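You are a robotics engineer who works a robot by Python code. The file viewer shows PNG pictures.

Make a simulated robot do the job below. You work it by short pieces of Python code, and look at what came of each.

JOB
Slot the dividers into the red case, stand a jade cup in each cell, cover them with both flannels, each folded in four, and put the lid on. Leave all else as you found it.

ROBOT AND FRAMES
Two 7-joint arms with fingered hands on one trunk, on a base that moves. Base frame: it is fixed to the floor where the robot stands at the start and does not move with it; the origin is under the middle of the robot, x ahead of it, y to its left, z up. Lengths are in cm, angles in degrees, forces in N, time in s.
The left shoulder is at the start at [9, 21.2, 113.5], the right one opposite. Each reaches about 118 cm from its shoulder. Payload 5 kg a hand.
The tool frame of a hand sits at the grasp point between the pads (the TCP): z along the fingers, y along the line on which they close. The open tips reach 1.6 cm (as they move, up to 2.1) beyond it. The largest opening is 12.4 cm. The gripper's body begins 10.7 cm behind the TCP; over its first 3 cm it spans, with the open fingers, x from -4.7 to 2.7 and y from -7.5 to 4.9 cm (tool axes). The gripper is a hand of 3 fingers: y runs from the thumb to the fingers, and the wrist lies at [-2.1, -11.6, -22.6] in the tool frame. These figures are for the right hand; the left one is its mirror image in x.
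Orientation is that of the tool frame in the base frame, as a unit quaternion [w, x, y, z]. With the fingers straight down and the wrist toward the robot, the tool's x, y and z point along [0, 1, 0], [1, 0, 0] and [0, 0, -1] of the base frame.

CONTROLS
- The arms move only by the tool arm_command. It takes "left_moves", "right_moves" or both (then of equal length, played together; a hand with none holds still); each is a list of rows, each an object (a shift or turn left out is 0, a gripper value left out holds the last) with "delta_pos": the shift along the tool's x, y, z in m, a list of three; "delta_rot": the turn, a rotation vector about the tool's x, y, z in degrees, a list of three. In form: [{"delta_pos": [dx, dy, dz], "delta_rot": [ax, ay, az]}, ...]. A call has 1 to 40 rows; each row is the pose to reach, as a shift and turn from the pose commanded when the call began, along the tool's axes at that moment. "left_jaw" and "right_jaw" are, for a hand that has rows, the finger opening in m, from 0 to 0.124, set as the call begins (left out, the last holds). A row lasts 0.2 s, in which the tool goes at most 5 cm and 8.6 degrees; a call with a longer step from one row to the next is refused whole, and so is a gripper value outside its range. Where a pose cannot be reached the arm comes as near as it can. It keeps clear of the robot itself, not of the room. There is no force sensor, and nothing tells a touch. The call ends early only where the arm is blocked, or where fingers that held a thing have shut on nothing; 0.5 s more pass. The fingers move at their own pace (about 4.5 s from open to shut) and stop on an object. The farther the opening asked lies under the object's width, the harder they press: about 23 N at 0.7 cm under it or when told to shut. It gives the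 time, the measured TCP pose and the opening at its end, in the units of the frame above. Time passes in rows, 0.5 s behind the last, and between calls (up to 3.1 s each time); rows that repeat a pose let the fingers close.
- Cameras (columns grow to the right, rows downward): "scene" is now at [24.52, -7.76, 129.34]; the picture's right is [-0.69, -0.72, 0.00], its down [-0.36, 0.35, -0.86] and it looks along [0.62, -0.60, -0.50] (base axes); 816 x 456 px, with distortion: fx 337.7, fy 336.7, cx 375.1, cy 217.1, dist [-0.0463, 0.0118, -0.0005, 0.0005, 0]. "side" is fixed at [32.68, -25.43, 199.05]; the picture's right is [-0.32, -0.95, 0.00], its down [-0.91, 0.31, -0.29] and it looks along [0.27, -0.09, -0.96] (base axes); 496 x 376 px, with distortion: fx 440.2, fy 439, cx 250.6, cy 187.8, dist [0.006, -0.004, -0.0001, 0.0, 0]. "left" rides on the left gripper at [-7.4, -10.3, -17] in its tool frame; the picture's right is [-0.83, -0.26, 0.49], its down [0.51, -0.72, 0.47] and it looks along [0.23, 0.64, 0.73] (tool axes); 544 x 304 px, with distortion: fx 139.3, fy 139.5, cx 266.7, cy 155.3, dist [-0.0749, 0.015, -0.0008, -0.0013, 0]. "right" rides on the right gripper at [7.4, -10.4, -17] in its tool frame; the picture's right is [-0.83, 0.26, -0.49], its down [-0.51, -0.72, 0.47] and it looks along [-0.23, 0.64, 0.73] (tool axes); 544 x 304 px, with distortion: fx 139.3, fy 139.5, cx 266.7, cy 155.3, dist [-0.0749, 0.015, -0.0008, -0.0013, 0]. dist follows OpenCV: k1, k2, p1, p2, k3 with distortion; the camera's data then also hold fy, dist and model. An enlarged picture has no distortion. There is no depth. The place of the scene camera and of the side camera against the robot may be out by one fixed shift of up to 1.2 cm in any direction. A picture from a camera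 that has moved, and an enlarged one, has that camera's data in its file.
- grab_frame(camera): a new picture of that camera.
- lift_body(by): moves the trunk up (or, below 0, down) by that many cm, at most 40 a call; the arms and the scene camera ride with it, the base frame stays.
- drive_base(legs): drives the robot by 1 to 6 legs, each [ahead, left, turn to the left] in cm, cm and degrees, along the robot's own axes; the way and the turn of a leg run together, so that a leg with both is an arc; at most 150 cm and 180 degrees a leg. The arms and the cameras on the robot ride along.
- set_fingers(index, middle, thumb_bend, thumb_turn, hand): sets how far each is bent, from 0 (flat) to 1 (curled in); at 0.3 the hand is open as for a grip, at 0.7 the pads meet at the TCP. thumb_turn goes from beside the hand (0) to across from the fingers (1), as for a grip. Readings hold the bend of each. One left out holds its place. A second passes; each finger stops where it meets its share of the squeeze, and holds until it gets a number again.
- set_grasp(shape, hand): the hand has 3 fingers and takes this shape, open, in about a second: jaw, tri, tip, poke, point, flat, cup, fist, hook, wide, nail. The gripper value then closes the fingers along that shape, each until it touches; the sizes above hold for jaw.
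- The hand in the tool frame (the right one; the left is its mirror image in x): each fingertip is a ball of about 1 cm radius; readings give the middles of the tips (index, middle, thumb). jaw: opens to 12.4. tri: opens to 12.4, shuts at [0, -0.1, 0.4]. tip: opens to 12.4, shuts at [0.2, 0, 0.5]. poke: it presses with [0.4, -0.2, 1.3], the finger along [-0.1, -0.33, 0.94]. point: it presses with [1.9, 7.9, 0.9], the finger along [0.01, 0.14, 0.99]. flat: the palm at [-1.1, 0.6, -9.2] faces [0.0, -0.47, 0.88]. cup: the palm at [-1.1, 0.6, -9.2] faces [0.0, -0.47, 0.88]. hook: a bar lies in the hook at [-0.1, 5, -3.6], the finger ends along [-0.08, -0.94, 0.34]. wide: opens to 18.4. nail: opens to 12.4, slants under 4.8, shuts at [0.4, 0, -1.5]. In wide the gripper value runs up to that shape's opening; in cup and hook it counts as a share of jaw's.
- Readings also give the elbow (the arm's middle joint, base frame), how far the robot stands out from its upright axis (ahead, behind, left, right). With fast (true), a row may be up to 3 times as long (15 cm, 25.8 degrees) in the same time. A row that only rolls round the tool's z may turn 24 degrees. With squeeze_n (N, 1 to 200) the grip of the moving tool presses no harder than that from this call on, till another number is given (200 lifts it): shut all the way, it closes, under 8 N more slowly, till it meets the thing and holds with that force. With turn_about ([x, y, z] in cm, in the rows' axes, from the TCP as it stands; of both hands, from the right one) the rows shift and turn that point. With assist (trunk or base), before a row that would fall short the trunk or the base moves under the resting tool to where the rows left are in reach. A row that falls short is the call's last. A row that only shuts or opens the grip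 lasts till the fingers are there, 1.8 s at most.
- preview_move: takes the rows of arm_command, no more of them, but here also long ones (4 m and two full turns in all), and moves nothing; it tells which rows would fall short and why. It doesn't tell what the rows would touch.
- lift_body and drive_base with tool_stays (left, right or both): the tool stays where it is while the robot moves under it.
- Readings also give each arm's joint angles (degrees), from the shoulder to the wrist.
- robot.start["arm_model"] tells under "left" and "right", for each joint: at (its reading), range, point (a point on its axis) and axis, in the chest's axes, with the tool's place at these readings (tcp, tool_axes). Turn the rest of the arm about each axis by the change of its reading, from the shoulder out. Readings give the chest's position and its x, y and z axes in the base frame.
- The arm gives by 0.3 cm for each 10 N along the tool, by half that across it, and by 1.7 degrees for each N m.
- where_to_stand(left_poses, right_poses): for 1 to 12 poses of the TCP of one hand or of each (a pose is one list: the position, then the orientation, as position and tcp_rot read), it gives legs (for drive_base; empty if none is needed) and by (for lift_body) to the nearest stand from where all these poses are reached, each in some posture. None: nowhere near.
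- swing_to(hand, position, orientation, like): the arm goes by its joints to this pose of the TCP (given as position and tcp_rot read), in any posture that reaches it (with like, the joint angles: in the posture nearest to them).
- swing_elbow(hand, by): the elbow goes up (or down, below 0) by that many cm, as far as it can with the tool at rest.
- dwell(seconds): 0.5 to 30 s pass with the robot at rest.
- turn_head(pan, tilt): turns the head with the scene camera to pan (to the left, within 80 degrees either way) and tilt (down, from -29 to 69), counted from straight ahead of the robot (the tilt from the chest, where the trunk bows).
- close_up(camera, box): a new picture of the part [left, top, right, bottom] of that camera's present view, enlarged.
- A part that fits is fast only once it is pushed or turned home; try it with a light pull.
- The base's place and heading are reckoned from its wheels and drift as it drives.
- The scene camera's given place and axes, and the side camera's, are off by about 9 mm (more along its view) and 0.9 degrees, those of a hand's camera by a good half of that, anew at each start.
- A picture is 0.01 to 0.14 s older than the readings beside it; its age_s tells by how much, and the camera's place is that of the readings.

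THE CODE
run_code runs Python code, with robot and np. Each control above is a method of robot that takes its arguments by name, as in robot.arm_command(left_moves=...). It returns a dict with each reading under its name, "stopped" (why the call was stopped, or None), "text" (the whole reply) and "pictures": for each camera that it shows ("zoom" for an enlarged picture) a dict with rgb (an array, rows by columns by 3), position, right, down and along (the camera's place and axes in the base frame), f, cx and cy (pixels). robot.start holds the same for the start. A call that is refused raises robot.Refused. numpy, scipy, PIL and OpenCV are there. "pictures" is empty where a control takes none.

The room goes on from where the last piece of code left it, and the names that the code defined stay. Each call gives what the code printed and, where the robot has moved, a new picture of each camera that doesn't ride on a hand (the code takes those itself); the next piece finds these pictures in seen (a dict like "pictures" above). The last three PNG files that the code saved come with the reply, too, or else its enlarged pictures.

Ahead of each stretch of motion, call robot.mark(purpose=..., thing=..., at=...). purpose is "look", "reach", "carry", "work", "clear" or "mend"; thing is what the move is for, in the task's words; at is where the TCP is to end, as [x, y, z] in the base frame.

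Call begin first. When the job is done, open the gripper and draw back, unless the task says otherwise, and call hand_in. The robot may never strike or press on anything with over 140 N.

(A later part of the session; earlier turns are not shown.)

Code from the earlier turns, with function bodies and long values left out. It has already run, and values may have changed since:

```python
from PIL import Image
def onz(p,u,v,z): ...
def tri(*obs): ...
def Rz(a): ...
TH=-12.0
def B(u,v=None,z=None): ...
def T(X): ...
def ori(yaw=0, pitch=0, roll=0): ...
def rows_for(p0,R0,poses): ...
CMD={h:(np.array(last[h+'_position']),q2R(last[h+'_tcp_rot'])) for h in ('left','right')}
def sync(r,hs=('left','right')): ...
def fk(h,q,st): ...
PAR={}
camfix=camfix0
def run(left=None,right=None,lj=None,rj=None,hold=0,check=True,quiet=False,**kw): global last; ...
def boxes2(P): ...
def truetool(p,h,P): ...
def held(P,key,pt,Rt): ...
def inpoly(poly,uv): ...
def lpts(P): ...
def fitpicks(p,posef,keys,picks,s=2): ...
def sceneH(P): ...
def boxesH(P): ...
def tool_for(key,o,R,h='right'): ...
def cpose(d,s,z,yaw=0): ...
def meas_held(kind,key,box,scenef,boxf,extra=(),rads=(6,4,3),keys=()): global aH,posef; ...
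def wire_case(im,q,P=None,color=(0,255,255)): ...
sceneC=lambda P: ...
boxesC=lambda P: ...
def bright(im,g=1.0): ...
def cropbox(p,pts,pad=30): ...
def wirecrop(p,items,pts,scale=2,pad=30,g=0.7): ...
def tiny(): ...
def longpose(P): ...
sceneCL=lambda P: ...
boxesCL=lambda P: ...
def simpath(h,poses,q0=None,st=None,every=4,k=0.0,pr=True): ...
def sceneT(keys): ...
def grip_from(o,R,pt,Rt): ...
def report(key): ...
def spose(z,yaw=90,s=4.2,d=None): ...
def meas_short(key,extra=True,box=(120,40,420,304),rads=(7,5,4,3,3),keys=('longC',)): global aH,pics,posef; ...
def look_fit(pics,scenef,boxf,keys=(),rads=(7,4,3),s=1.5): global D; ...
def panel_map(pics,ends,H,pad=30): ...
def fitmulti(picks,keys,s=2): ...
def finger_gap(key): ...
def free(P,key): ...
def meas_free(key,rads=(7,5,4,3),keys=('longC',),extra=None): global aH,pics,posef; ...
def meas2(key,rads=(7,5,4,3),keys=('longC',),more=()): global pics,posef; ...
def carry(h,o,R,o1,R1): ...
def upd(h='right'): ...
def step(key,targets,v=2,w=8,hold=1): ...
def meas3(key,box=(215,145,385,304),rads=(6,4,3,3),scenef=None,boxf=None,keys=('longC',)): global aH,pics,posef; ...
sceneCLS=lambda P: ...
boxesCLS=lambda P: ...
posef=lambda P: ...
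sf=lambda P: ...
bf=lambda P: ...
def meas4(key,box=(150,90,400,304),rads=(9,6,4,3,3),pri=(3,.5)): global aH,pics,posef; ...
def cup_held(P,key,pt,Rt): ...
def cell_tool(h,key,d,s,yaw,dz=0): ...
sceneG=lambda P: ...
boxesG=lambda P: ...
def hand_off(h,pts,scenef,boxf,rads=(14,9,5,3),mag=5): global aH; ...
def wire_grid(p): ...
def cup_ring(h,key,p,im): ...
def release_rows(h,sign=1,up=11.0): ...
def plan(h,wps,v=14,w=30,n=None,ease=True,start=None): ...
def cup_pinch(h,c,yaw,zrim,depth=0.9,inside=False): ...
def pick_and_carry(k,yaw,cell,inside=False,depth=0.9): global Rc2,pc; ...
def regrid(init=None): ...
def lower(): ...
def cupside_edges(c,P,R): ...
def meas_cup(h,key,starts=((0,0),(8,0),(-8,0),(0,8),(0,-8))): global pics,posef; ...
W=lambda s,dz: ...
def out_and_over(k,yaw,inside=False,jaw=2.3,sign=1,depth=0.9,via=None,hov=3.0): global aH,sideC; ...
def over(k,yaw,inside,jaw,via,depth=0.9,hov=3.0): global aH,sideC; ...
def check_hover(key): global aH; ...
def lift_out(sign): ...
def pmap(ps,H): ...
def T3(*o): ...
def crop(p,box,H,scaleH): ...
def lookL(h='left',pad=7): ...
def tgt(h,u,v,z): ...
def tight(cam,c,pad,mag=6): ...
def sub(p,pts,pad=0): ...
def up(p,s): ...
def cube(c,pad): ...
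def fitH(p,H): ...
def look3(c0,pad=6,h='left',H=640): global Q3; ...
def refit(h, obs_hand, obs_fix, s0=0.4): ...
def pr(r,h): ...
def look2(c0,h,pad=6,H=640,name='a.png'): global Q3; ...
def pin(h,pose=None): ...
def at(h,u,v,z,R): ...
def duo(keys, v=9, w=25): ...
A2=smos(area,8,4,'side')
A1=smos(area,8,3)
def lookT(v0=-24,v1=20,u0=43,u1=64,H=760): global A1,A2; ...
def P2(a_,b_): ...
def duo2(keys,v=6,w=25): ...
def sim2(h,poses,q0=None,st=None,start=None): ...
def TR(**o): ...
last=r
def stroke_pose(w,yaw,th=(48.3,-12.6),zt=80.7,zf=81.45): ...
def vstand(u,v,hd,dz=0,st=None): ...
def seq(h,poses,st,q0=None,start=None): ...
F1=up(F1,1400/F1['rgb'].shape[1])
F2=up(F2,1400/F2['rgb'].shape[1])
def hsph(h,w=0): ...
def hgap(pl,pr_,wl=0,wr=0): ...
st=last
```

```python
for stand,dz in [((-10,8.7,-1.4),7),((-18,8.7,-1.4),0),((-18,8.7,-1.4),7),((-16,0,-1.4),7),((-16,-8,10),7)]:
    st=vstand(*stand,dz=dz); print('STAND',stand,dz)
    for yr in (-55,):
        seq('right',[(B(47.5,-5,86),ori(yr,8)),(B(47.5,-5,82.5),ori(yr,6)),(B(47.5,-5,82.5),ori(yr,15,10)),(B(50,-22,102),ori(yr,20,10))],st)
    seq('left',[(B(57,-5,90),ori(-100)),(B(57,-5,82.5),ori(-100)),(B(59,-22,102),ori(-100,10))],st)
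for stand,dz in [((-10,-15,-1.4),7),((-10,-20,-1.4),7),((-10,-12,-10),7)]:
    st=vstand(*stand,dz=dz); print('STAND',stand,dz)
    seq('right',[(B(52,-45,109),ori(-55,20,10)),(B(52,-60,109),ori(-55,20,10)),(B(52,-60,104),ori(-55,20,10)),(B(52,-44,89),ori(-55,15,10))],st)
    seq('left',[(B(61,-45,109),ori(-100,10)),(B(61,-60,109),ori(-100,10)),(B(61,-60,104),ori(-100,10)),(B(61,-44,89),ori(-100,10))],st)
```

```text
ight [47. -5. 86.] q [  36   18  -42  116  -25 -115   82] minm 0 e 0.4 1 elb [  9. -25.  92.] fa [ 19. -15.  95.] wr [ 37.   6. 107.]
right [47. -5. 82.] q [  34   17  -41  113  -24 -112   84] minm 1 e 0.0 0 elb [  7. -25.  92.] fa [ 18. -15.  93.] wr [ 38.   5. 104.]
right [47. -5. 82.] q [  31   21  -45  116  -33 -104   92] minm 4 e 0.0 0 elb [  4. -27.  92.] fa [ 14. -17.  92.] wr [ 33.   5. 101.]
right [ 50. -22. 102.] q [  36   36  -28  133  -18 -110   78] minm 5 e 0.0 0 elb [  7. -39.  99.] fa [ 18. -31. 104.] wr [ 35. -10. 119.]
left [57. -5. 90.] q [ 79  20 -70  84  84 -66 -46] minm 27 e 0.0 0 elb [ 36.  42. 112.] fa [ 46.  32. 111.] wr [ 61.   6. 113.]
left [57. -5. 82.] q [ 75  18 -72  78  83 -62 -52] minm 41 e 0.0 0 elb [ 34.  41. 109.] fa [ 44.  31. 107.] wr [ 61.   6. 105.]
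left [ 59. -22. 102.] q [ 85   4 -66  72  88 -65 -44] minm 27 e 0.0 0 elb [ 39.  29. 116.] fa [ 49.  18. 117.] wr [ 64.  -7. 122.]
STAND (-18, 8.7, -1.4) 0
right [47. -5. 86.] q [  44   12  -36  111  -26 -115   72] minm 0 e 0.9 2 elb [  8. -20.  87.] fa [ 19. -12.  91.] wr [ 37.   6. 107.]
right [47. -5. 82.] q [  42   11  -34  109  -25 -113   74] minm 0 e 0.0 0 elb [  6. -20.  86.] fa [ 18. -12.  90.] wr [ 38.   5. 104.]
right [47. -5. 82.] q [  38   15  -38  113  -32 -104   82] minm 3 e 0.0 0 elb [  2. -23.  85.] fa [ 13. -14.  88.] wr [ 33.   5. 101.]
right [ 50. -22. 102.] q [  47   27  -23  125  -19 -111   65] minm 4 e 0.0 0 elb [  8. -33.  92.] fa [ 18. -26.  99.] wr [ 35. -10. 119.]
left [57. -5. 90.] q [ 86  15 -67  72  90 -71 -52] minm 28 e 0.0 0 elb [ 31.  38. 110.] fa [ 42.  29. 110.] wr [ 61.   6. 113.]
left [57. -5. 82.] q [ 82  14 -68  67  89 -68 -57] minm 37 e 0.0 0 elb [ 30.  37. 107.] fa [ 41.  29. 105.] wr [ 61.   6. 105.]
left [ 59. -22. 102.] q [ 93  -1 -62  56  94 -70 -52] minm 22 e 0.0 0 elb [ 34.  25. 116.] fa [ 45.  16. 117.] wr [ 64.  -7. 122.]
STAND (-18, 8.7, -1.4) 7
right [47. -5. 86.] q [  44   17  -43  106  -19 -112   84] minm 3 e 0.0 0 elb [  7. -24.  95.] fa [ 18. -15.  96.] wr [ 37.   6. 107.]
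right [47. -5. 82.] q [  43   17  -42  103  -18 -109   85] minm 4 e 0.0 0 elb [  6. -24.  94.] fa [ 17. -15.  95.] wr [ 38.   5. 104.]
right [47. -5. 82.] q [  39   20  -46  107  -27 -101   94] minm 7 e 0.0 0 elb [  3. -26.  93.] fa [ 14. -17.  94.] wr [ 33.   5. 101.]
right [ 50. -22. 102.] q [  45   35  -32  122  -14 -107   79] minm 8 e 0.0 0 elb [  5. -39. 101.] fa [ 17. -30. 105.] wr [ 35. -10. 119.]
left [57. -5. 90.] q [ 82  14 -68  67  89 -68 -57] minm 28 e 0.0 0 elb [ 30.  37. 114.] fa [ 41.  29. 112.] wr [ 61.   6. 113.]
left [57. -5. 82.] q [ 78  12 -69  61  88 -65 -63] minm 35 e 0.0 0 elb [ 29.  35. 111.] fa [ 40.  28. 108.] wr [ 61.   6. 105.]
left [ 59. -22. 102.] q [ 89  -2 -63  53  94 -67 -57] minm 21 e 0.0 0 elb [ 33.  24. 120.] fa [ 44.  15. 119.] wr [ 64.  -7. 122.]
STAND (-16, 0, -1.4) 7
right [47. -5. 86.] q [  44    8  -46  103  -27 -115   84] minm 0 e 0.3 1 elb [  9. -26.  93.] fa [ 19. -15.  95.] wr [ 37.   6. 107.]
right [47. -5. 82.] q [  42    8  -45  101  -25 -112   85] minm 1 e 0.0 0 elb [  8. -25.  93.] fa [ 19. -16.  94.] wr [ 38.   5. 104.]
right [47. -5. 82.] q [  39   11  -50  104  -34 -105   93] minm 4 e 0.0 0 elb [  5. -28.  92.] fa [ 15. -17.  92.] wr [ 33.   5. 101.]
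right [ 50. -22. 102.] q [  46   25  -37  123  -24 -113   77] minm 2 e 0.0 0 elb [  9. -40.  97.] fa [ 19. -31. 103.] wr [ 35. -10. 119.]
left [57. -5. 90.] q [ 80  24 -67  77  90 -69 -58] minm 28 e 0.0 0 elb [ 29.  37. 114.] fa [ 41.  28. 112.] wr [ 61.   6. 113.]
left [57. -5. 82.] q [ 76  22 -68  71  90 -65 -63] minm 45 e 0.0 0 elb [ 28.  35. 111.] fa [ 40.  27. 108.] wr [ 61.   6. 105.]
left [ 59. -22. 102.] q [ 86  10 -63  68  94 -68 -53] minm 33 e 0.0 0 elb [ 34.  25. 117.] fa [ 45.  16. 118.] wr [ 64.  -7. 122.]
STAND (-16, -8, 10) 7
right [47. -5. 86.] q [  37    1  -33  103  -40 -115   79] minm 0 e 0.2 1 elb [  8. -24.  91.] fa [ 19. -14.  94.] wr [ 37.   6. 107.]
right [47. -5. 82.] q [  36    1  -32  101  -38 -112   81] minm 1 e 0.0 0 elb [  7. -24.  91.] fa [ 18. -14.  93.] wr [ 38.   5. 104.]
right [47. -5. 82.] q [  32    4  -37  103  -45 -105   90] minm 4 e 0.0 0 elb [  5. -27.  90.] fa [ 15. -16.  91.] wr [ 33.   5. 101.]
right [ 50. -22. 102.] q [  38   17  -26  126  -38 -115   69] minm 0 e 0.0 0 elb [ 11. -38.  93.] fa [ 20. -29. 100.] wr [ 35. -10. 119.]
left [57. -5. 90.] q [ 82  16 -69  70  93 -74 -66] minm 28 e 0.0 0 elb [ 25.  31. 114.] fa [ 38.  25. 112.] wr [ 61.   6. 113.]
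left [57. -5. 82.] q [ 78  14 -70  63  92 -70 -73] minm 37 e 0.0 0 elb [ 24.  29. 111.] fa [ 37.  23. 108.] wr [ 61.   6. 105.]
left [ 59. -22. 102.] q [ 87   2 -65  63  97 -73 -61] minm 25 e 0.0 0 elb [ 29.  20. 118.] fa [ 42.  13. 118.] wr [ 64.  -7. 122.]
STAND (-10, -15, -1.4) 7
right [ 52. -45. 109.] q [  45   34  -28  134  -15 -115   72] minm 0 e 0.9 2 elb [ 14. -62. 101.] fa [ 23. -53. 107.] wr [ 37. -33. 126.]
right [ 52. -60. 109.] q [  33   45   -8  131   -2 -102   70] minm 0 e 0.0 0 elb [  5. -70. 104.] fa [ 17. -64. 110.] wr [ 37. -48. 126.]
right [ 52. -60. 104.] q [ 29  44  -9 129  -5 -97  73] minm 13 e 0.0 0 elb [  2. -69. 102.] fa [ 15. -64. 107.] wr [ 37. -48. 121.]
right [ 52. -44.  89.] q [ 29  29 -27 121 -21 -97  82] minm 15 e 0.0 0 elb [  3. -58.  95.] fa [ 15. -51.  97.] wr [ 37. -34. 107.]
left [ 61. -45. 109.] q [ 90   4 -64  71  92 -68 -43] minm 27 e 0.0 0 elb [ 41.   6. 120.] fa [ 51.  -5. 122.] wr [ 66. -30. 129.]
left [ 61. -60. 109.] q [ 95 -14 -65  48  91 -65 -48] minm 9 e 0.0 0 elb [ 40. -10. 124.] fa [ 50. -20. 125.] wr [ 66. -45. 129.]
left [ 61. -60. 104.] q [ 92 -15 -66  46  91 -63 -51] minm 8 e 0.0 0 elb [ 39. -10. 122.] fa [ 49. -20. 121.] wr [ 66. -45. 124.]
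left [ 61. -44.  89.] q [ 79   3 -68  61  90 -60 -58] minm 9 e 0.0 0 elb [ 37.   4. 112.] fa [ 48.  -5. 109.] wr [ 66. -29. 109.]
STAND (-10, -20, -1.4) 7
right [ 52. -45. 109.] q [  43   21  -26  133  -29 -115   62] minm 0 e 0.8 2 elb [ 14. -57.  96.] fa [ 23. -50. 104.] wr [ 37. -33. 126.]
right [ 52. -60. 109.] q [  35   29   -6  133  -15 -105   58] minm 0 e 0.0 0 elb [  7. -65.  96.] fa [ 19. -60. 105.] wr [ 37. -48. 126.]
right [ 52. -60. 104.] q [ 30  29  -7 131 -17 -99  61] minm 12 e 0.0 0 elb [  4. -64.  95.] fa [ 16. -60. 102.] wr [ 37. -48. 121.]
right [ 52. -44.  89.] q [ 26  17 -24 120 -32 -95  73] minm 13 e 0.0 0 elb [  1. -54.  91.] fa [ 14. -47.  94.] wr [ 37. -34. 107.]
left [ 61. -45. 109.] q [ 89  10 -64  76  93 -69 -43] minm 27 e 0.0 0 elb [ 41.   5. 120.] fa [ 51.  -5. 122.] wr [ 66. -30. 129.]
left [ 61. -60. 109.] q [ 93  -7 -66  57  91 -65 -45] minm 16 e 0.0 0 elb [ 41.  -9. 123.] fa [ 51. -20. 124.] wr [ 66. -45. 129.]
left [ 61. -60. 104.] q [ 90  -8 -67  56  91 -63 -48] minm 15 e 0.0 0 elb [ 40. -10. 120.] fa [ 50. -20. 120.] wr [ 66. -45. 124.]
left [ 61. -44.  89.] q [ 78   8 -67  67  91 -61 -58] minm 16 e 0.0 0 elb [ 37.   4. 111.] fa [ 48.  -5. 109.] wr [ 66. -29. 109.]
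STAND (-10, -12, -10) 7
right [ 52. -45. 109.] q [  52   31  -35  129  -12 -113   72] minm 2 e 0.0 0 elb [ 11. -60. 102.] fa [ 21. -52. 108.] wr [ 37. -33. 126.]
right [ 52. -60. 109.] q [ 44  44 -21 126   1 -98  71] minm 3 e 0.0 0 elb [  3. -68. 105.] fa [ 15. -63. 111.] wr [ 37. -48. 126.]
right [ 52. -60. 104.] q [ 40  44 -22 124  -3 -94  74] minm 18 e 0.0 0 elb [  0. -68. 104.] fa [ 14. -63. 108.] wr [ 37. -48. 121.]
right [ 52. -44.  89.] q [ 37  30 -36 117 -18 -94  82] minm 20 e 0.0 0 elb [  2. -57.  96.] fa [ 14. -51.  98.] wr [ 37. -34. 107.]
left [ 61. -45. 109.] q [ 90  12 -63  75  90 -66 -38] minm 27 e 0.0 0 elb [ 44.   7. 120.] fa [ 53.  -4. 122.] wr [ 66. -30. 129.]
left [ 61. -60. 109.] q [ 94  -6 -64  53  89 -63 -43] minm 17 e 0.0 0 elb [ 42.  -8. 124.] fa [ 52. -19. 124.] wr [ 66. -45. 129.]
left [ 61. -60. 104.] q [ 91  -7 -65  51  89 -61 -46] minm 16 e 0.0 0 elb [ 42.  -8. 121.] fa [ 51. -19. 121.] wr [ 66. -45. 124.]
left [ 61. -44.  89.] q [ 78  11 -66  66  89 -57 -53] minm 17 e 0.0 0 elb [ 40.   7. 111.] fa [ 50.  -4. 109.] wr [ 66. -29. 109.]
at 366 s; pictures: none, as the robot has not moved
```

```python
f1_=dict(F1);f2_=dict(F2)
X,e=tri((F1,547,748),(F2,513,935)); print('knob',T(X),e)
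print('bar corner',T(onz(F1,378,535,2)),'cable',T(onz(F1,585,725,1)),T(onz(F1,632,470,0.3)),'bar2',T(onz(F2,500,1055,2)),T(onz(F2,552,985,2)),'mat',T(onz(F1,836,456,0)),T(onz(F2,420,1015,0)))
for stand,dz in [((-6,2,-20),0),((-8,0,-20),0),((-8,2,-28),0)]:
    st=vstand(*stand,dz=dz); print('STAND',stand,dz)
    seq('right',[(B(48,-5,88),ori(70)),(B(48,-5,82.5),ori(70)),(B(50,-22,104),ori(60)),(B(52,-57,109),ori(15,10)),(B(52,-57,104),ori(15,10)),(B(52,-49,95),ori(35,5)),(B(52,-41,88.5),ori(60,0))],st)
    seq('left',[(B(57,-5,88),ori(-90)),(B(57,-5,82.5),ori(-90)),(B(59,-22,104),ori(-90,10)),(B(61,-57,109),ori(-90,20)),(B(61,-57,104),ori(-90,20)),(B(61,-41,88.5),ori(-90,0))],st)
for yr,pt in ((90,0),(70,0),(60,0),(45,0),(35,5),(15,10),(0,15)):
    print(yr,pt,[hgap((B(47.5+d,-5,82),ori(-90,0)),(B(47.5,-5,82),ori(yr,pt)),0,0)[0] for d in (8,9,10)],[hgap((B(47.5+d,-5,82),ori(-90,0)),(B(47.5,-5,82),ori(yr,pt)),4,4)[0] for d in (8,9,10)])
```

```text
knob [ 33.06  32.49 -24.63] [0.2, 0.2]
bar corner [56.37 44.02  2.  ] cable [30.18 23.95  1.  ] [54.55 13.5   0.3 ] bar2 [20.4  28.88  2.  ] [27.41 22.31  2.  ] mat [ 48.13 -11.59   0.  ] [25.84 38.68  0.  ]
STAND (-6, 2, -20) 0
right [48. -5. 88.] q [ 68  26 -63 112  66 -72 -19] minm 18 e 0.0 0 elb [ 17. -48. 100.] fa [ 28. -39. 102.] wr [ 46. -17. 111.]
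right [48. -5. 82.] q [ 65  26 -65 109  64 -68 -23] minm 32 e 0.0 0 elb [ 15. -48.  98.] fa [ 27. -39.  99.] wr [ 46. -17. 105.]
right [ 50. -22. 104.] q [ 77  40 -50 115  82 -79 -17] minm 29 e 0.0 0 elb [ 13. -58. 109.] fa [ 26. -51. 114.] wr [ 46. -33. 127.]
right [ 52. -57. 109.] q [ 68  63 -33 103  81 -63  -8] minm 29 e 0.0 0 elb [ -4. -65. 116.] fa [ 10. -67. 119.] wr [ 38. -63. 129.]
right [ 52. -57. 104.] q [ 64  63 -34 103  79 -58  -9] minm 41 e 0.0 0 elb [ -5. -65. 114.] fa [  9. -67. 117.] wr [ 38. -63. 124.]
right [ 52. -49.  95.] q [ 63  56 -40 100  85 -62 -28] minm 42 e 0.0 0 elb [ -1. -63. 110.] fa [ 13. -64. 111.] wr [ 42. -58. 116.]
right [ 52. -41.  88.] q [ 66  48 -46  95  88 -72 -48] minm 43 e 0.0 0 elb [  5. -60. 107.] fa [ 19. -59. 107.] wr [ 48. -52. 111.]
left [57. -5. 88.] q [ 71  55 -62 112  80 -57 -23] minm 27 e 0.0 0 elb [ 42.  47. 111.] fa [ 49.  35. 110.] wr [ 59.   7. 111.]
left [57. -5. 82.] q [ 67  54 -64 109  78 -53 -26] minm 33 e 0.0 0 elb [ 41.  47. 109.] fa [ 49.  35. 107.] wr [ 59.   7. 105.]
left [ 59. -22. 104.] q [ 83  39 -59 106  81 -61 -13] minm 35 e 0.0 0 elb [ 49.  34. 112.] fa [ 55.  21. 115.] wr [ 61.  -7. 124.]
left [ 61. -57. 109.] q [ 93   1 -61  65  76 -51 -19] minm 24 e 0.0 0 elb [ 49.   2. 116.] fa [ 56. -11. 118.] wr [ 63. -38. 126.]
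left [ 61. -57. 104.] q [ 90   1 -62  64  76 -48 -21] minm 24 e 0.0 0 elb [ 48.   2. 113.] fa [ 55. -10. 115.] wr [ 63. -38. 121.]
left [ 61. -41.  88.] q [ 85  13 -71  75  71 -59 -16] minm 24 e 0.0 0 elb [ 49.  13. 109.] fa [ 56.  -0. 109.] wr [ 63. -29. 111.]
STAND (-8, 0, -20) 0
right [48. -5. 88.] q [ 69  23 -63 109  66 -72 -19] minm 19 e 0.0 0 elb [ 17. -48. 100.] fa [ 28. -39. 102.] wr [ 46. -17. 111.]
right [48. -5. 82.] q [ 66  23 -65 106  64 -68 -22] minm 36 e 0.0 0 elb [ 15. -48.  98.] fa [ 27. -39.  99.] wr [ 46. -17. 105.]
right [ 50. -22. 104.] q [ 78  36 -50 112  81 -80 -16] minm 31 e 0.0 0 elb [ 14. -58. 109.] fa [ 26. -51. 114.] wr [ 46. -33. 127.]
right [ 52. -57. 109.] q [ 70  60 -34 103  78 -64  -5] minm 31 e 0.0 0 elb [ -4. -67. 114.] fa [ 10. -68. 118.] wr [ 38. -63. 129.]
right [ 52. -57. 104.] q [ 65  60 -35 102  76 -60  -7] minm 41 e 0.0 0 elb [ -5. -66. 113.] fa [  9. -67. 116.] wr [ 38. -63. 124.]
right [ 52. -49.  95.] q [ 64  53 -40  99  82 -63 -26] minm 42 e 0.0 0 elb [ -1. -64. 109.] fa [ 13. -64. 110.] wr [ 42. -58. 116.]
right [ 52. -41.  88.] q [ 67  45 -47  94  86 -73 -47] minm 42 e 0.0 0 elb [  5. -61. 106.] fa [ 19. -60. 106.] wr [ 48. -52. 111.]
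left [57. -5. 88.] q [ 71  56 -61 110  83 -57 -27] minm 28 e 0.0 0 elb [ 39.  46. 112.] fa [ 48.  34. 110.] wr [ 59.   7. 111.]
left [57. -5. 82.] q [ 67  55 -63 106  82 -53 -30] minm 35 e 0.0 0 elb [ 38.  46. 109.] fa [ 47.  34. 107.] wr [ 59.   7. 105.]
left [ 59. -22. 104.] q [ 83  41 -58 104  84 -61 -17] minm 37 e 0.0 0 elb [ 47.  34. 113.] fa [ 54.  21. 116.] wr [ 61.  -7. 124.]
left [ 61. -57. 109.] q [ 93   3 -61  65  79 -51 -21] minm 26 e 0.0 0 elb [ 47.   2. 116.] fa [ 55. -11. 118.] wr [ 63. -38. 126.]
left [ 61. -57. 104.] q [ 90   3 -62  64  78 -49 -24] minm 26 e 0.0 0 elb [ 47.   2. 113.] fa [ 54. -11. 115.] wr [ 63. -38. 121.]
left [ 61. -41.  88.] q [ 85  15 -70  74  73 -59 -19] minm 26 e 0.0 0 elb [ 48.  12. 110.] fa [ 55.  -1. 109.] wr [ 63. -29. 111.]
STAND (-8, 2, -28) 0
right [48. -5. 88.] q [ 71  17 -66 105  68 -73 -24] minm 19 e 0.0 0 elb [ 14. -46. 100.] fa [ 26. -37. 102.] wr [ 46. -17. 111.]
right [48. -5. 82.] q [ 68  17 -68 101  66 -69 -28] minm 40 e 0.0 0 elb [ 13. -45.  98.] fa [ 25. -37.  99.] wr [ 46. -17. 105.]
right [ 50. -22. 104.] q [ 81  28 -54 107  81 -81 -21] minm 34 e 0.0 0 elb [ 12. -55. 109.] fa [ 24. -49. 114.] wr [ 46. -33. 127.]
right [ 52. -57. 109.] q [ 76  48 -38  96  76 -68 -10] minm 34 e 0.0 0 elb [ -3. -63. 112.] fa [ 10. -65. 117.] wr [ 38. -63. 129.]
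right [ 52. -57. 104.] q [ 73  48 -39  95  75 -64 -12] minm 48 e 0.0 0 elb [ -4. -62. 110.] fa [ 10. -65. 114.] wr [ 38. -63. 124.]
right [ 52. -49.  95.] q [ 71  43 -44  92  81 -68 -30] minm 47 e 0.0 0 elb [ -1. -60. 107.] fa [ 13. -62. 109.] wr [ 42. -58. 116.]
right [ 52. -41.  88.] q [ 72  35 -51  87  86 -76 -51] minm 39 e 0.0 0 elb [  4. -57. 105.] fa [ 19. -57. 106.] wr [ 48. -52. 111.]
left [57. -5. 88.] q [ 67  65 -60 113  84 -52 -24] minm 28 e 0.0 0 elb [ 42.  47. 115.] fa [ 50.  35. 112.] wr [ 59.   7. 111.]
left [57. -5. 82.] q [ 64  63 -62 110  81 -48 -26] minm 32 e 0.0 0 elb [ 42.  47. 113.] fa [ 49.  35. 109.] wr [ 59.   7. 105.]
left [ 59. -22. 104.] q [ 81  49 -56 108  84 -59 -13] minm 33 e 0.0 0 elb [ 49.  35. 114.] fa [ 55.  22. 117.] wr [ 61.  -7. 124.]
left [ 61. -57. 109.] q [ 93  11 -60  69  77 -51 -17] minm 34 e 0.0 0 elb [ 50.   3. 116.] fa [ 56. -10. 118.] wr [ 63. -38. 126.]
left [ 61. -57. 104.] q [ 90  11 -61  68  76 -48 -19] minm 34 e 0.0 0 elb [ 49.   3. 113.] fa [ 56. -10. 114.] wr [ 63. -38. 121.]
left [ 61. -41.  88.] q [ 84  23 -68  78  72 -58 -15] minm 34 e 0.0 0 elb [ 50.  13. 110.] fa [ 57.  -0. 109.] wr [ 63. -29. 111.]
90 0 [np.float64(0.7), np.float64(1.6), np.float64(2.6)] [np.float64(0.7), np.float64(1.6), np.float64(2.6)]
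70 0 [np.float64(0.6), np.float64(1.5), np.float64(2.5)] [np.float64(0.6), np.float64(1.5), np.float64(2.5)]
60 0 [np.float64(0.3), np.float64(1.3), np.float64(2.3)] [np.float64(0.3), np.float64(1.3), np.float64(2.3)]
45 0 [np.float64(0.0), np.float64(1.0), np.float64(2.0)] [np.float64(0.0), np.float64(1.0), np.float64(2.0)]
35 5 [np.float64(0.5), np.float64(1.5), np.float64(2.5)] [np.float64(0.5), np.float64(1.5), np.float64(2.5)]
15 10 [np.float64(1.4), np.float64(2.4), np.float64(3.4)] [np.float64(1.2), np.float64(1.9), np.float64(2.7)]
0 15 [np.float64(2.2), np.float64(3.2), np.float64(4.1)] [np.float64(1.6), np.float64(2.4), np.float64(3.2)]
at 366 s; pictures: none, as the robot has not moved
```

```python
st=last
for yr in (-55,-70):
    print('yaw',yr)
    q=seq('right',[(B(52,-25,83),ori(0,5)),(B(50,-20,88),ori(yr+15,12)),(B(49,-16.5,82.5),ori(yr,5)),(B(49,-16.5,82.7),ori(yr,15,10)),(B(51,-30,102),ori(yr,20,10))],st)
    for stand in [(-10,-2,-13),(-10,-6,-1.4)]:
        s2=vstand(*stand); print(' stand',stand)
        seq('right',[(B(52,-45,109),ori(yr,25,10)),(B(52,-59,109),ori(yr,25,10)),(B(52,-59,104),ori(yr,20,10)),(B(52,-42.5,89),ori(yr,10,10))],s2,q0=q)
q=seq('left',[(B(57,-16,88),ori(-100)),(B(57,-16,82.5),ori(-100)),(B(60,-30,102),ori(-100,10))],st)
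for stand in [(-10,-2,-13),(-10,-6,-1.4),(-10,-6,-15)]:
    s2=vstand(*stand); print(' stand',stand)
    seq('left',[(B(61,-45,109),ori(-95,10)),(B(61,-59,109),ori(-95,20)),(B(61,-59,104),ori(-95,20)),(B(61,-42.5,89),ori(-95,10))],s2,q0=q)
for yl,pl_ in ((-95,0),(-95,10),(-95,20),(-105,0),(-105,20)):
    print(yl,pl_,[(float(hgap((B(57,-5,82),ori(yl,pl_)),(B(47.5,-5,82),ori(*o)))[0])) for o in ((-55,20,10),(-55,10,10),(-70,20,10),(-70,20,20),(-55,0,20),(-55,25,0),(-55,25,20))])
```

```text
yaw -55
right [ 52. -25.  83.] q [ 34  60 -30 120  27 -61  47] minm 21 e 0.0 0 elb [  3. -53. 105.] fa [ 15. -46. 103.] wr [ 39. -27. 104.]
right [ 50. -20.  88.] q [  38   40  -33  128   -5 -104   74] minm 11 e 0.0 0 elb [  8. -42.  94.] fa [ 19. -33.  97.] wr [ 36. -11. 108.]
right [ 49. -16.  82.] q [  37   30  -34  121   -9 -114   82] minm 1 e 0.0 0 elb [  9. -35.  90.] fa [ 20. -27.  92.] wr [ 40.  -7. 104.]
right [ 49. -16.  83.] q [  33   34  -38  125  -20 -104   90] minm 3 e 0.0 0 elb [  5. -37.  90.] fa [ 16. -28.  91.] wr [ 34.  -6. 101.]
right [ 51. -30. 102.] q [  40   47  -20  135   -3 -110   78] minm 5 e 0.0 0 elb [  8. -47.  98.] fa [ 19. -39. 104.] wr [ 36. -18. 119.]
 stand (-10, -2, -13)
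right [ 52. -45. 109.] q [  56   39  -31  129   -5 -107   69] minm 5 e 0.0 0 elb [  8. -57. 100.] fa [ 19. -50. 106.] wr [ 36. -32. 124.]
right [ 52. -59. 109.] q [ 50  50 -19 122   6 -92  67] minm 8 e 0.0 0 elb [  0. -63. 103.] fa [ 13. -59. 109.] wr [ 36. -46. 124.]
right [ 52. -59. 104.] q [ 47  49 -18 120   9 -90  68] minm 22 e 0.0 0 elb [ -1. -62. 102.] fa [ 13. -59. 107.] wr [ 37. -47. 121.]
right [ 52. -42.  89.] q [ 43  35 -30 119  -1 -96  77] minm 19 e 0.0 0 elb [  2. -53.  93.] fa [ 15. -48.  96.] wr [ 38. -34. 109.]
 stand (-10, -6, -1.4)
right [ 52. -45. 109.] q [  48   47  -22  136   -4 -114   74] minm 1 e 0.0 0 elb [ 12. -62. 101.] fa [ 22. -53. 107.] wr [ 36. -32. 124.]
right [ 52. -59. 109.] q [ 32  59  -2 130   8 -96  75] minm 2 e 0.0 0 elb [  2. -68. 106.] fa [ 14. -63. 111.] wr [ 36. -46. 124.]
right [ 52. -59. 104.] q [ 28  57  -1 128  10 -94  76] minm 14 e 0.0 0 elb [  1. -68. 104.] fa [ 14. -63. 109.] wr [ 37. -47. 121.]
right [ 52. -42.  89.] q [  32   41  -21  126   -2 -100   82] minm 15 e 0.0 0 elb [  4. -58.  94.] fa [ 17. -51.  97.] wr [ 38. -34. 109.]
yaw -70
right [ 52. -25.  83.] q [ 34  60 -30 120  27 -61  47] minm 21 e 0.0 0 elb [  3. -53. 105.] fa [ 15. -46. 103.] wr [ 39. -27. 104.]
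right [ 50. -20.  88.] q [  40   34  -34  125  -12 -115   79] minm 0 e 0.5 1 elb [ 10. -38.  91.] fa [ 21. -29.  95.] wr [ 39.  -8. 108.]
right [ 49. -16.  82.] q [  32   10  -19  117  -33 -115   70] minm 0 e 0.5 1 elb [  6. -20.  83.] fa [ 19. -15.  88.] wr [ 42.  -5. 104.]
right [ 49. -16.  83.] q [  26   13  -24  120  -40 -106   79] minm 0 e 0.0 0 elb [  2. -22.  83.] fa [ 15. -16.  87.] wr [ 38.  -3. 101.]
right [ 51. -30. 102.] q [  39   22  -11  130  -32 -115   59] minm 0 e 0.0 0 elb [ 11. -30.  88.] fa [ 22. -26.  96.] wr [ 39. -15. 119.]
 stand (-10, -2, -13)
right [ 52. -45. 109.] q [  52   18  -21  124  -32 -113   54] minm 0 e 0.0 0 elb [ 13. -43.  91.] fa [ 24. -39. 101.] wr [ 40. -29. 124.]
right [ 52. -59. 109.] q [  49   26   -8  119  -20 -102   52] minm 2 e 0.0 0 elb [  9. -49.  93.] fa [ 20. -48. 102.] wr [ 40. -43. 124.]
right [ 52. -59. 104.] q [  46   25   -6  117  -18 -101   54] minm 13 e 0.0 0 elb [  7. -48.  91.] fa [ 19. -48.  99.] wr [ 40. -44. 121.]
right [ 52. -42.  89.] q [  37   13  -16  116  -25 -101   65] minm 13 e 0.0 0 elb [  4. -37.  85.] fa [ 17. -35.  91.] wr [ 41. -30. 109.]
 stand (-10, -6, -1.4)
right [ 52. -45. 109.] q [  45   18  -10  131  -39 -115   48] minm 0 e 0.1 0 elb [ 16. -42.  89.] fa [ 26. -38.  99.] wr [ 40. -29. 124.]
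right [ 52. -59. 109.] q [  41   25    7  127  -25 -105   46] minm 0 e 0.0 0 elb [ 12. -48.  90.] fa [ 23. -47. 100.] wr [ 40. -43. 124.]
right [ 52. -59. 104.] q [  38   23    9  125  -23 -103   48] minm 11 e 0.0 0 elb [ 10. -47.  88.] fa [ 21. -47.  97.] wr [ 40. -44. 121.]
right [ 52. -42.  89.] q [  30   10   -3  122  -32 -102   61] minm 11 e 0.0 0 elb [  5. -35.  83.] fa [ 18. -34.  89.] wr [ 41. -30. 108.]
left [ 57. -16.  88.] q [ 83   9 -71  78  82 -67 -40] minm 27 e 0.0 0 elb [ 39.  33. 108.] fa [ 48.  22. 107.] wr [ 61.  -5. 111.]
left [ 57. -16.  82.] q [ 80   8 -72  74  81 -64 -44] minm 31 e 0.0 0 elb [ 37.  32. 105.] fa [ 47.  21. 104.] wr [ 61.  -5. 105.]
left [ 60. -30. 102.] q [ 91  -6 -64  62  89 -67 -43] minm 17 e 0.0 0 elb [ 41.  21. 114.] fa [ 50.  10. 116.] wr [ 65. -15. 122.]
 stand (-10, -2, -13)
left [ 61. -45. 109.] q [ 95   5 -61  69  85 -66 -28] minm 18 e 0.0 0 elb [ 46.   8. 117.] fa [ 54.  -3. 120.] wr [ 64. -30. 129.]
left [ 61. -59. 109.] q [ 96 -10 -58  48  87 -56 -40] minm 13 e 0.0 0 elb [ 42.  -4. 118.] fa [ 51. -15. 119.] wr [ 65. -41. 126.]
left [ 61. -59. 104.] q [ 92 -10 -58  47  87 -54 -43] minm 13 e 0.0 0 elb [ 41.  -4. 116.] fa [ 50. -15. 116.] wr [ 65. -41. 121.]
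left [ 61. -42.  89.] q [ 82   7 -65  66  82 -56 -39] minm 13 e 0.0 0 elb [ 42.  11. 107.] fa [ 51.  -1. 106.] wr [ 64. -27. 109.]
 stand (-10, -6, -1.4)
left [ 61. -45. 109.] q [ 96  -6 -63  64  87 -67 -34] minm 17 e 0.0 0 elb [ 42.   6. 118.] fa [ 51.  -4. 120.] wr [ 64. -30. 129.]
left [ 61. -59. 109.] q [ 96 -21 -58  41  90 -58 -47] minm 2 e 0.0 0 elb [ 38.  -6. 120.] fa [ 48. -16. 120.] wr [ 65. -41. 126.]
left [ 61. -59. 104.] q [ 93 -22 -59  40  90 -56 -50] minm 1 e 0.0 0 elb [ 37.  -6. 117.] fa [ 48. -16. 117.] wr [ 65. -41. 121.]
left [ 61. -42.  89.] q [ 83  -3 -67  60  84 -59 -45] minm 2 e 0.0 0 elb [ 38.   8. 108.] fa [ 48.  -2. 107.] wr [ 64. -27. 109.]
 stand (-10, -6, -15)
left [ 61. -45. 109.] q [ 93  12 -60  76  85 -66 -26] minm 18 e 0.0 0 elb [ 47.   9. 116.] fa [ 55.  -3. 119.] wr [ 64. -30. 129.]
left [ 61. -59. 109.] q [ 93  -2 -58  59  86 -57 -35] minm 21 e 0.0 0 elb [ 44.  -3. 116.] fa [ 53. -14. 118.] wr [ 65. -41. 126.]
left [ 61. -59. 104.] q [ 90  -2 -59  58  86 -54 -38] minm 21 e 0.0 0 elb [ 43.  -3. 113.] fa [ 52. -14. 115.] wr [ 65. -41. 121.]
left [ 61. -42.  89.] q [ 80  14 -63  73  82 -57 -37] minm 22 e 0.0 0 elb [ 43.  11. 106.] fa [ 52.  -0. 106.] wr [ 64. -27. 109.]
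-95 0 [4.6, 2.4, 2.7, 4.1, 3.2, 4.5, 5.1]
-95 10 [4.0, 2.3, 0.4, 2.8, 4.1, 3.6, 5.0]
-95 20 [3.9, 3.6, -0.2, 2.9, 4.4, 2.1, 5.0]
-105 0 [4.1, 3.2, 3.4, 5.0, 3.3, 3.9, 4.9]
-105 20 [4.3, 3.7, 2.6, 4.9, 4.3, 3.9, 4.8]
at 366 s; pictures: none, as the robot has not moved
```

```python
KL=[(B(57.3,-5.3,88),ori(-92)),(B(57.3,-5.3,82.6),ori(-92)),(B(59,-22,102),ori(-85,10)),(B(61,-40,109),ori(-70,30)),(B(61,-57.5,108),ori(-60,45)),(B(61,-57.5,103.5),ori(-60,42)),(B(61,-50,95.5),ori(-66,28)),(B(61,-42,88.7),ori(-75,12))]
KR=[(B(47.8,-4,88),ori(75)),(B(47.8,-4,82.3),ori(80)),(B(50,-22,102),ori(45,5)),(B(52,-40,109),ori(10,15)),(B(52,-57.5,108),ori(-15,15)),(B(52,-57.5,103.5),ori(-15,15)),(B(52,-50,95.5),ori(15,10)),(B(52,-42,88.7),ori(45,0))]
seq('left',KL,last); seq('right',KR,last)
print([hgap(a,b) for a,b in zip(KL,KR)])
pv=robot.preview_move(left_moves=rows_for(*CMD['left'],KL),right_moves=rows_for(*CMD['right'],KR)); print(pv['text'])
```

```text
left [57. -5. 88.] q [ 81  22 -69  89  81 -65 -33] minm 27 e 0.0 0 elb [ 36.  43. 107.] fa [ 46.  32. 107.] wr [ 60.   6. 111.]
left [57. -5. 83.] q [ 78  21 -70  86  79 -62 -37] minm 44 e 0.0 0 elb [ 35.  43. 105.] fa [ 45.  32. 104.] wr [ 60.   6. 105.]
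left [ 59. -22. 102.] q [ 88   7 -65  83  77 -62 -19] minm 30 e 0.0 0 elb [ 40.  32. 111.] fa [ 49.  20. 114.] wr [ 60.  -7. 122.]
left [ 61. -40. 109.] q [ 86  -7 -63  74  54 -42   1] minm 16 e 0.0 0 elb [ 39.  20. 110.] fa [ 46.   8. 113.] wr [ 56. -19. 123.]
left [ 61. -57. 108.] q [ 83 -23 -65  51  19 -20  27] minm 0 e 7.1 4 elb [ 34.   7. 110.] fa [ 42.  -5. 110.] wr [ 54. -32. 114.]
left [ 61. -57. 103.] q [ 85 -23 -73  47  19 -18  35] minm 0 e 6.6 3 elb [ 34.   7. 111.] fa [ 43.  -5. 110.] wr [ 54. -32. 111.]
left [ 61. -50.  95.] q [ 97 -19 -96  51  58 -17  24] minm 0 e 0.0 0 elb [ 38.  10. 118.] fa [ 46.  -2. 115.] wr [ 54. -30. 110.]
left [ 61. -42.  89.] q [  99  -16 -100   49   96  -29  -15] minm 5 e 0.0 0 elb [ 39.  12. 119.] fa [ 48.   1. 115.] wr [ 59. -26. 108.]
right [48. -4. 88.] q [ 61  50 -51 116  77 -65 -26] minm 20 e 0.0 0 elb [ 17. -48. 105.] fa [ 28. -39. 106.] wr [ 47. -16. 111.]
right [48. -4. 82.] q [ 59  48 -53 111  78 -63 -36] minm 29 e 0.0 0 elb [ 16. -47. 104.] fa [ 28. -38. 103.] wr [ 48. -16. 105.]
right [ 50. -22. 102.] q [ 58  73 -36 121  84 -56  -7] minm 23 e 0.0 0 elb [  6. -58. 118.] fa [ 19. -52. 120.] wr [ 42. -33. 123.]
right [ 52. -40. 109.] q [ 51  98 -36 120  70 -32  29] minm 22 e 0.0 0 elb [ -6. -60. 135.] fa [  9. -57. 133.] wr [ 36. -45. 128.]
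right [ 52. -57. 108.] q [ 52 102 -43 110  57 -33  51] minm 24 e 0.0 0 elb [ -8. -60. 138.] fa [  6. -61. 134.] wr [ 35. -55. 127.]
right [ 52. -57. 103.] q [ 52 100 -47 110  49 -30  57] minm 34 e 0.0 0 elb [ -7. -60. 136.] fa [  7. -61. 132.] wr [ 35. -55. 122.]
right [ 52. -50.  95.] q [ 43  93 -41 104  96 -23 -10] minm 34 e 0.0 0 elb [ -4. -60. 131.] fa [ 10. -61. 126.] wr [ 38. -56. 116.]
right [ 52. -42.  89.] q [ 49  77 -39  97 101 -50 -42] minm 41 e 0.0 0 elb [  2. -59. 119.] fa [ 17. -59. 116.] wr [ 45. -52. 111.]
[(np.float64(2.3), (3, 2)), (np.float64(2.4), (2, 3)), (np.float64(1.3), (2, 2)), (np.float64(2.8), (2, 6)), (np.float64(2.1), (2, 6)), (np.float64(2.1), (2, 6)), (np.float64(1.9), (2, 2)), (np.float64(0.5), (2, 2))]
left hand would fall short: row 5, 6 (row 5: joint 2 at its end (1 is at the shoulder); short by 0.4 cm and 0.0 degrees; another posture of the arm reaches the last pose; with assist the robot looks for a place from which the rows are in reach)
left fingertips at the last pose, as now bent (base frame): [[50.2, -54.9, 88.3], [52.2, -52.1, 94.1], [51.0, -49.7, 87.4]]
right fingertips at the last pose, as now bent (base frame): [[43.5, -50.1, 88.3], [44.9, -51.9, 88.2], [40.0, -53.2, 88.4]]
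at 366 s; pictures: scene, side
```

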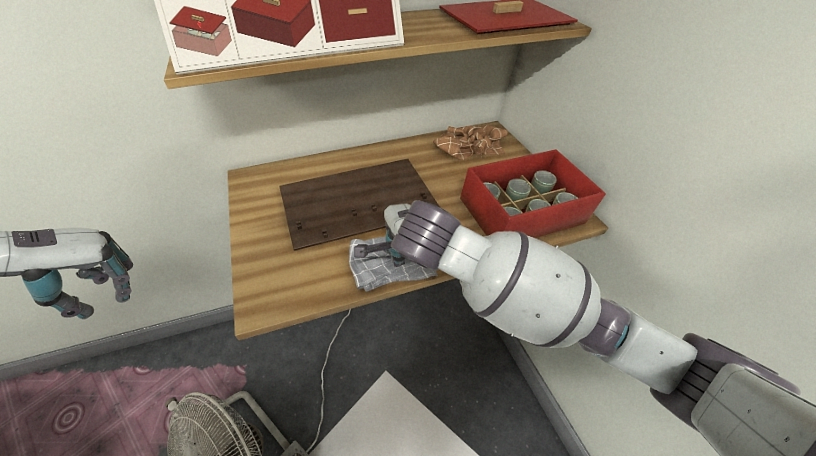

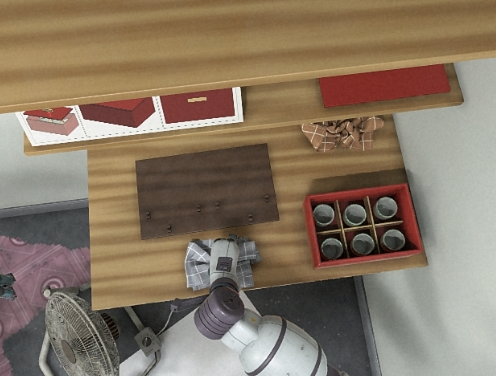

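```python
robot.mark(purpose='reach',thing='grey flannel: near end of its fold',at=list(tgt('right',47.5,-9,90)))
p0,R0=CMD['right']
pl=plan('right',[(p0+np.array([0,0,3.0]),R0,6),(tgt('right',47.5,-9,90),ori(60))],v=10,w=38)
r=run(right=pl,rj=4.5)
lookT(-28,6,42,64)
```

```text
t 369.6 None
right T [48.01 -9.24 90.34] err [0.1  0.03 0.04] 0.2 open 4.46 q [ 54  55 -42 120  71 -65 -13] elb [ 12. -51. 106.]
  tips [[0.81, 3.24, 0.54], [-1.55, 3.18, 0.5], [0.05, -3.31, 0.28]] [0.55, 0.56, 0.57, 1.0]
at 370 s; pictures: scene, side, a.png, b.png
```

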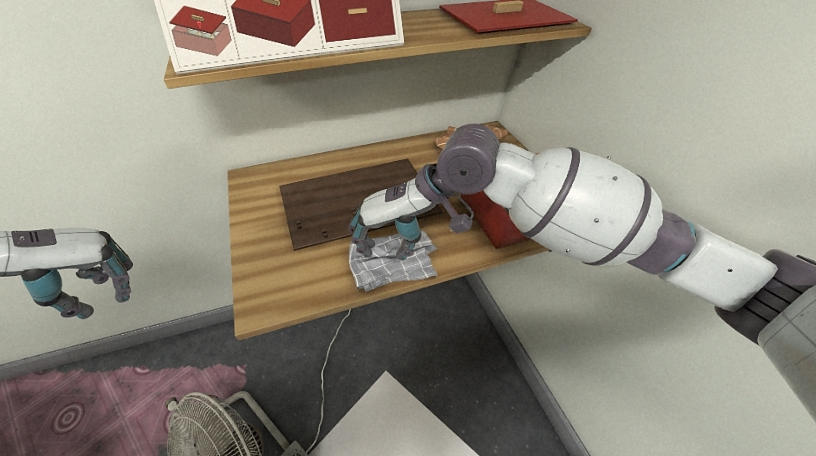

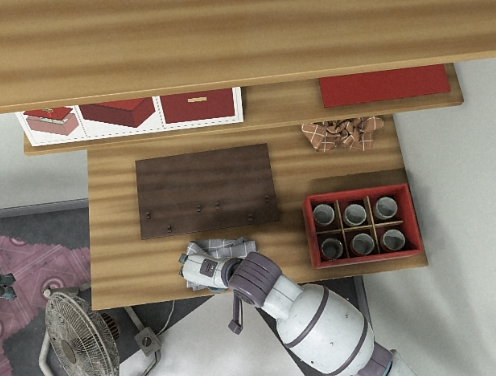

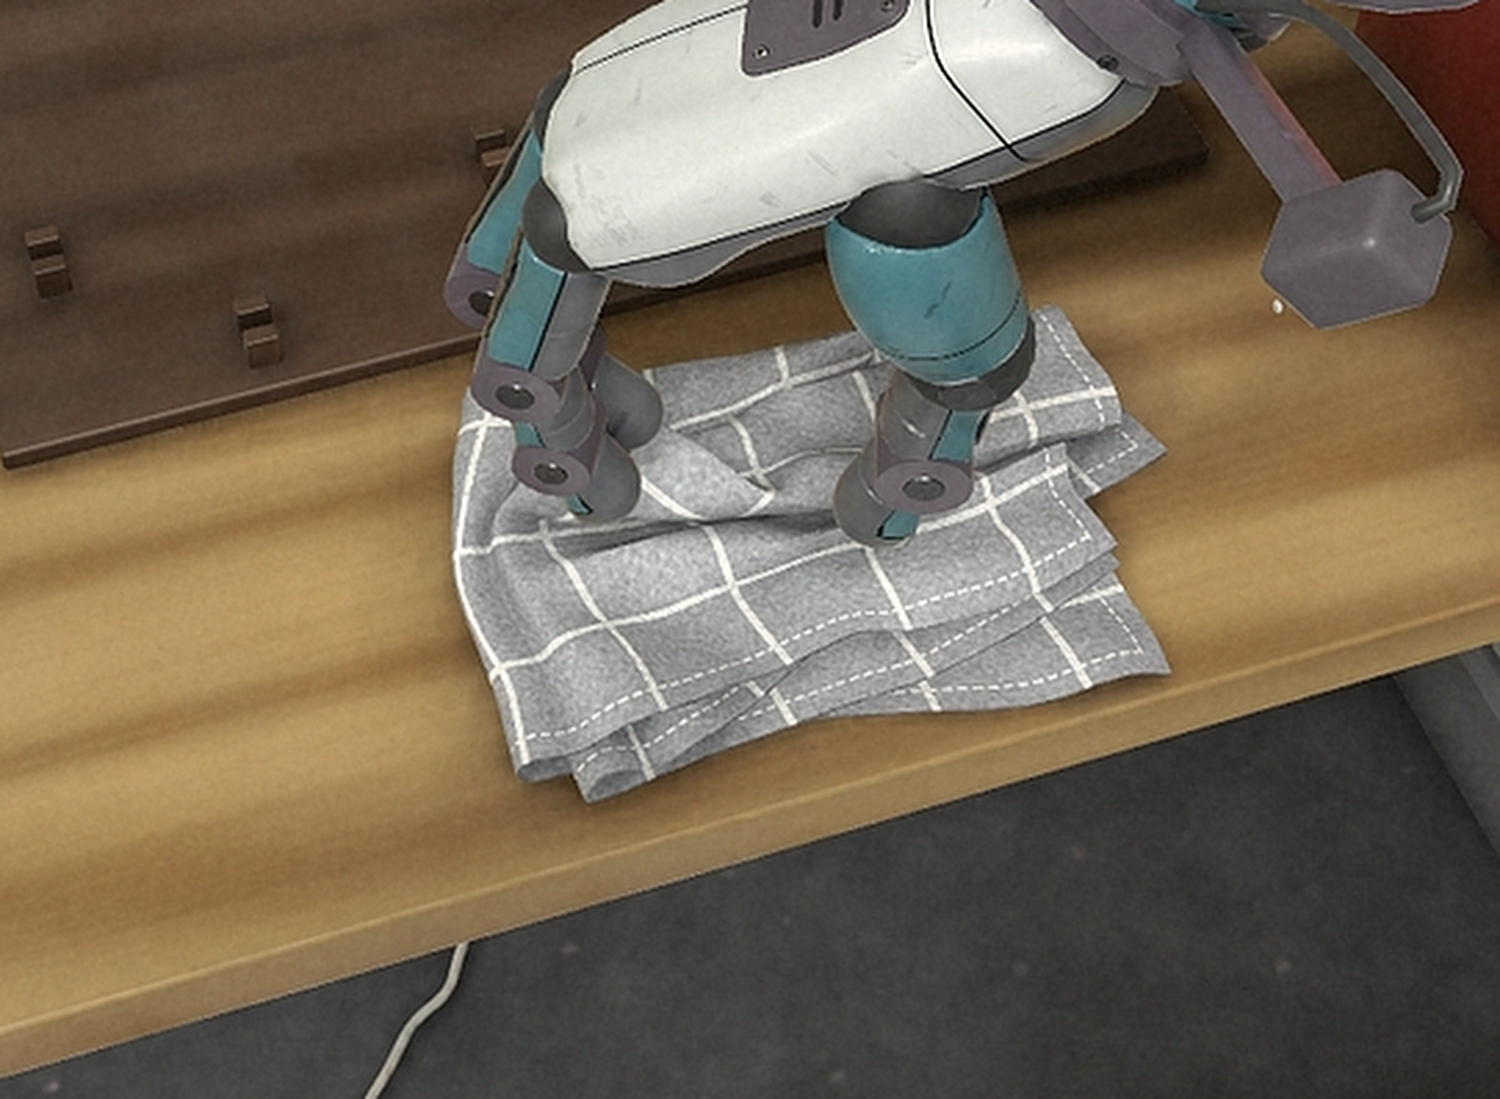

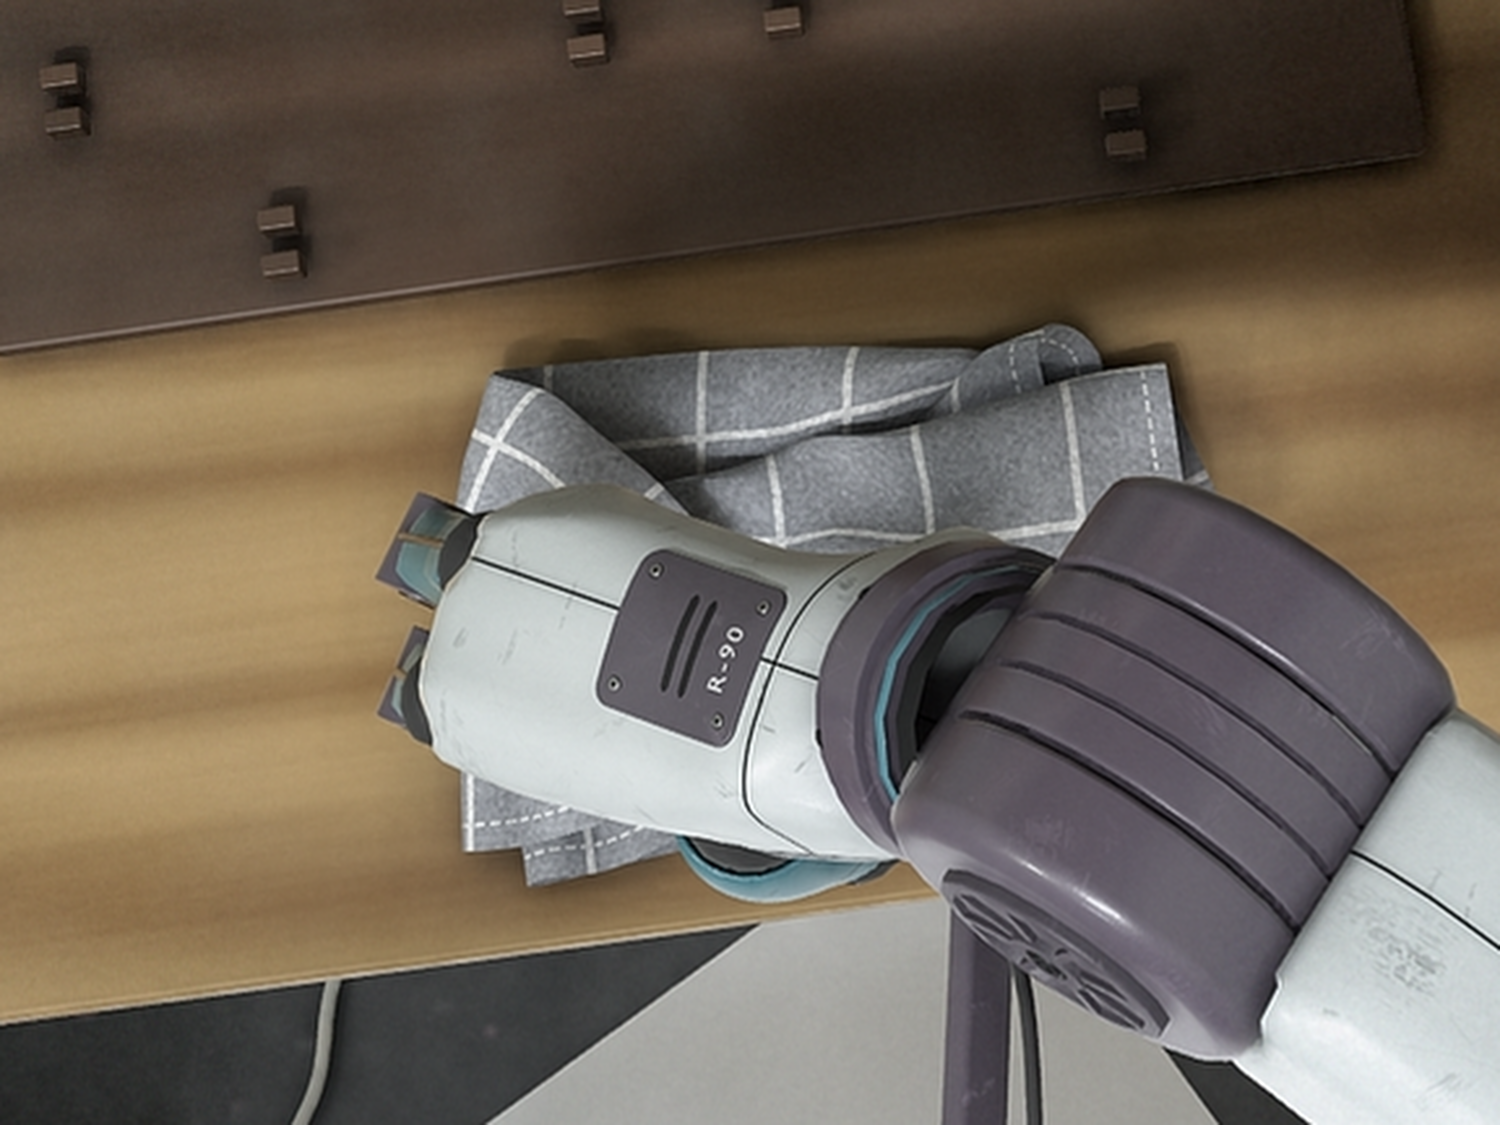

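```python
print('cross far',P2((482,422),(497,445)),'near top',P2((522,765),(467,850)),'near inner',P2((590,800),(528,884)))
S=camfix(A2)
print('end far',[T(onz(S,535,390,z)).round(1) for z in (82.5,83.5,84.5)],'bottom corner',T(onz(S,495,373,81.3)))
S1=camfix(A1)
for px in [(460,553),(500,668),(522,765),(605,625),(662,705),(545,525)]: print(px,[T(onz(S1,*px,z)).round(1) for z in (81.5,82.5)])
# leg for the base
x,y,h0=last['robot x, y, heading']; b=B(-12,2,0)-np.array([x,y,0]); d=Rz(-h0)@b
print('leg',d,TH-16.4-h0)
print([k for k in PAR if 'stand' in k])
```

```text
cross far (array([56.54, -4.89, 83.05]), 0.07) near top (array([46.65, -3.09, 81.58]), 0.01) near inner (array([45.63, -4.52, 80.79]), 0.06)
end far [array([57.9, -6. , 82.5]), array([57.7, -6.1, 83.5]), array([57.5, -6.2, 84.5])] bottom corner [58.67 -4.88 81.3 ]
(460, 553) [array([53.6, -3.3, 81.5]), array([52.9, -3.2, 82.5])]
(500, 668) [array([49.7, -3.4, 81.5]), array([49.1, -3.2, 82.5])]
(522, 765) [array([46.7, -3.1, 81.5]), array([46.1, -3. , 82.5])]
(605, 625) [array([50.1, -6.4, 81.5]), array([49.5, -6.2, 82.5])]
(662, 705) [array([47.3, -7.1, 81.5]), array([46.7, -6.9, 82.5])]
(545, 525) [array([53.8, -5.8, 81.5]), array([53.1, -5.6, 82.5])]
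leg [-1.86 -6.75  0.  ] -14.999999999999998
['standA', 'standB', 'standC', 'standE']
at 370 s; pictures: none, as the robot has not moved
```

```python
print(last['t'])
robot.mark(purpose='reach',thing='grey flannel: stand from which both hands reach its fold and the case',at=list(CMD['right'][0]))
r=robot.drive_base(legs=[[-1.9,-6.7,-15]],tool_stays='right'); last=r; sync(r)
print(r['stopped'],r['robot x, y, heading'],T(r['left_position']),T(r['right_position']),r['right_joint angles'],T(r['right_elbow']),r['stands out'])
```

```text
369.6
None [-12.25, 5.21, -28.5] [51.43 14.46 94.98] [48.   -9.21 90.38] [67.0, 28.8, -54.0, 108.4, 64.3, -73.2, -15.0] [ 11.62 -47.94 100.31] [67.0, 26.0, 75.0, 50.0]
at 372 s; pictures: scene, side
```

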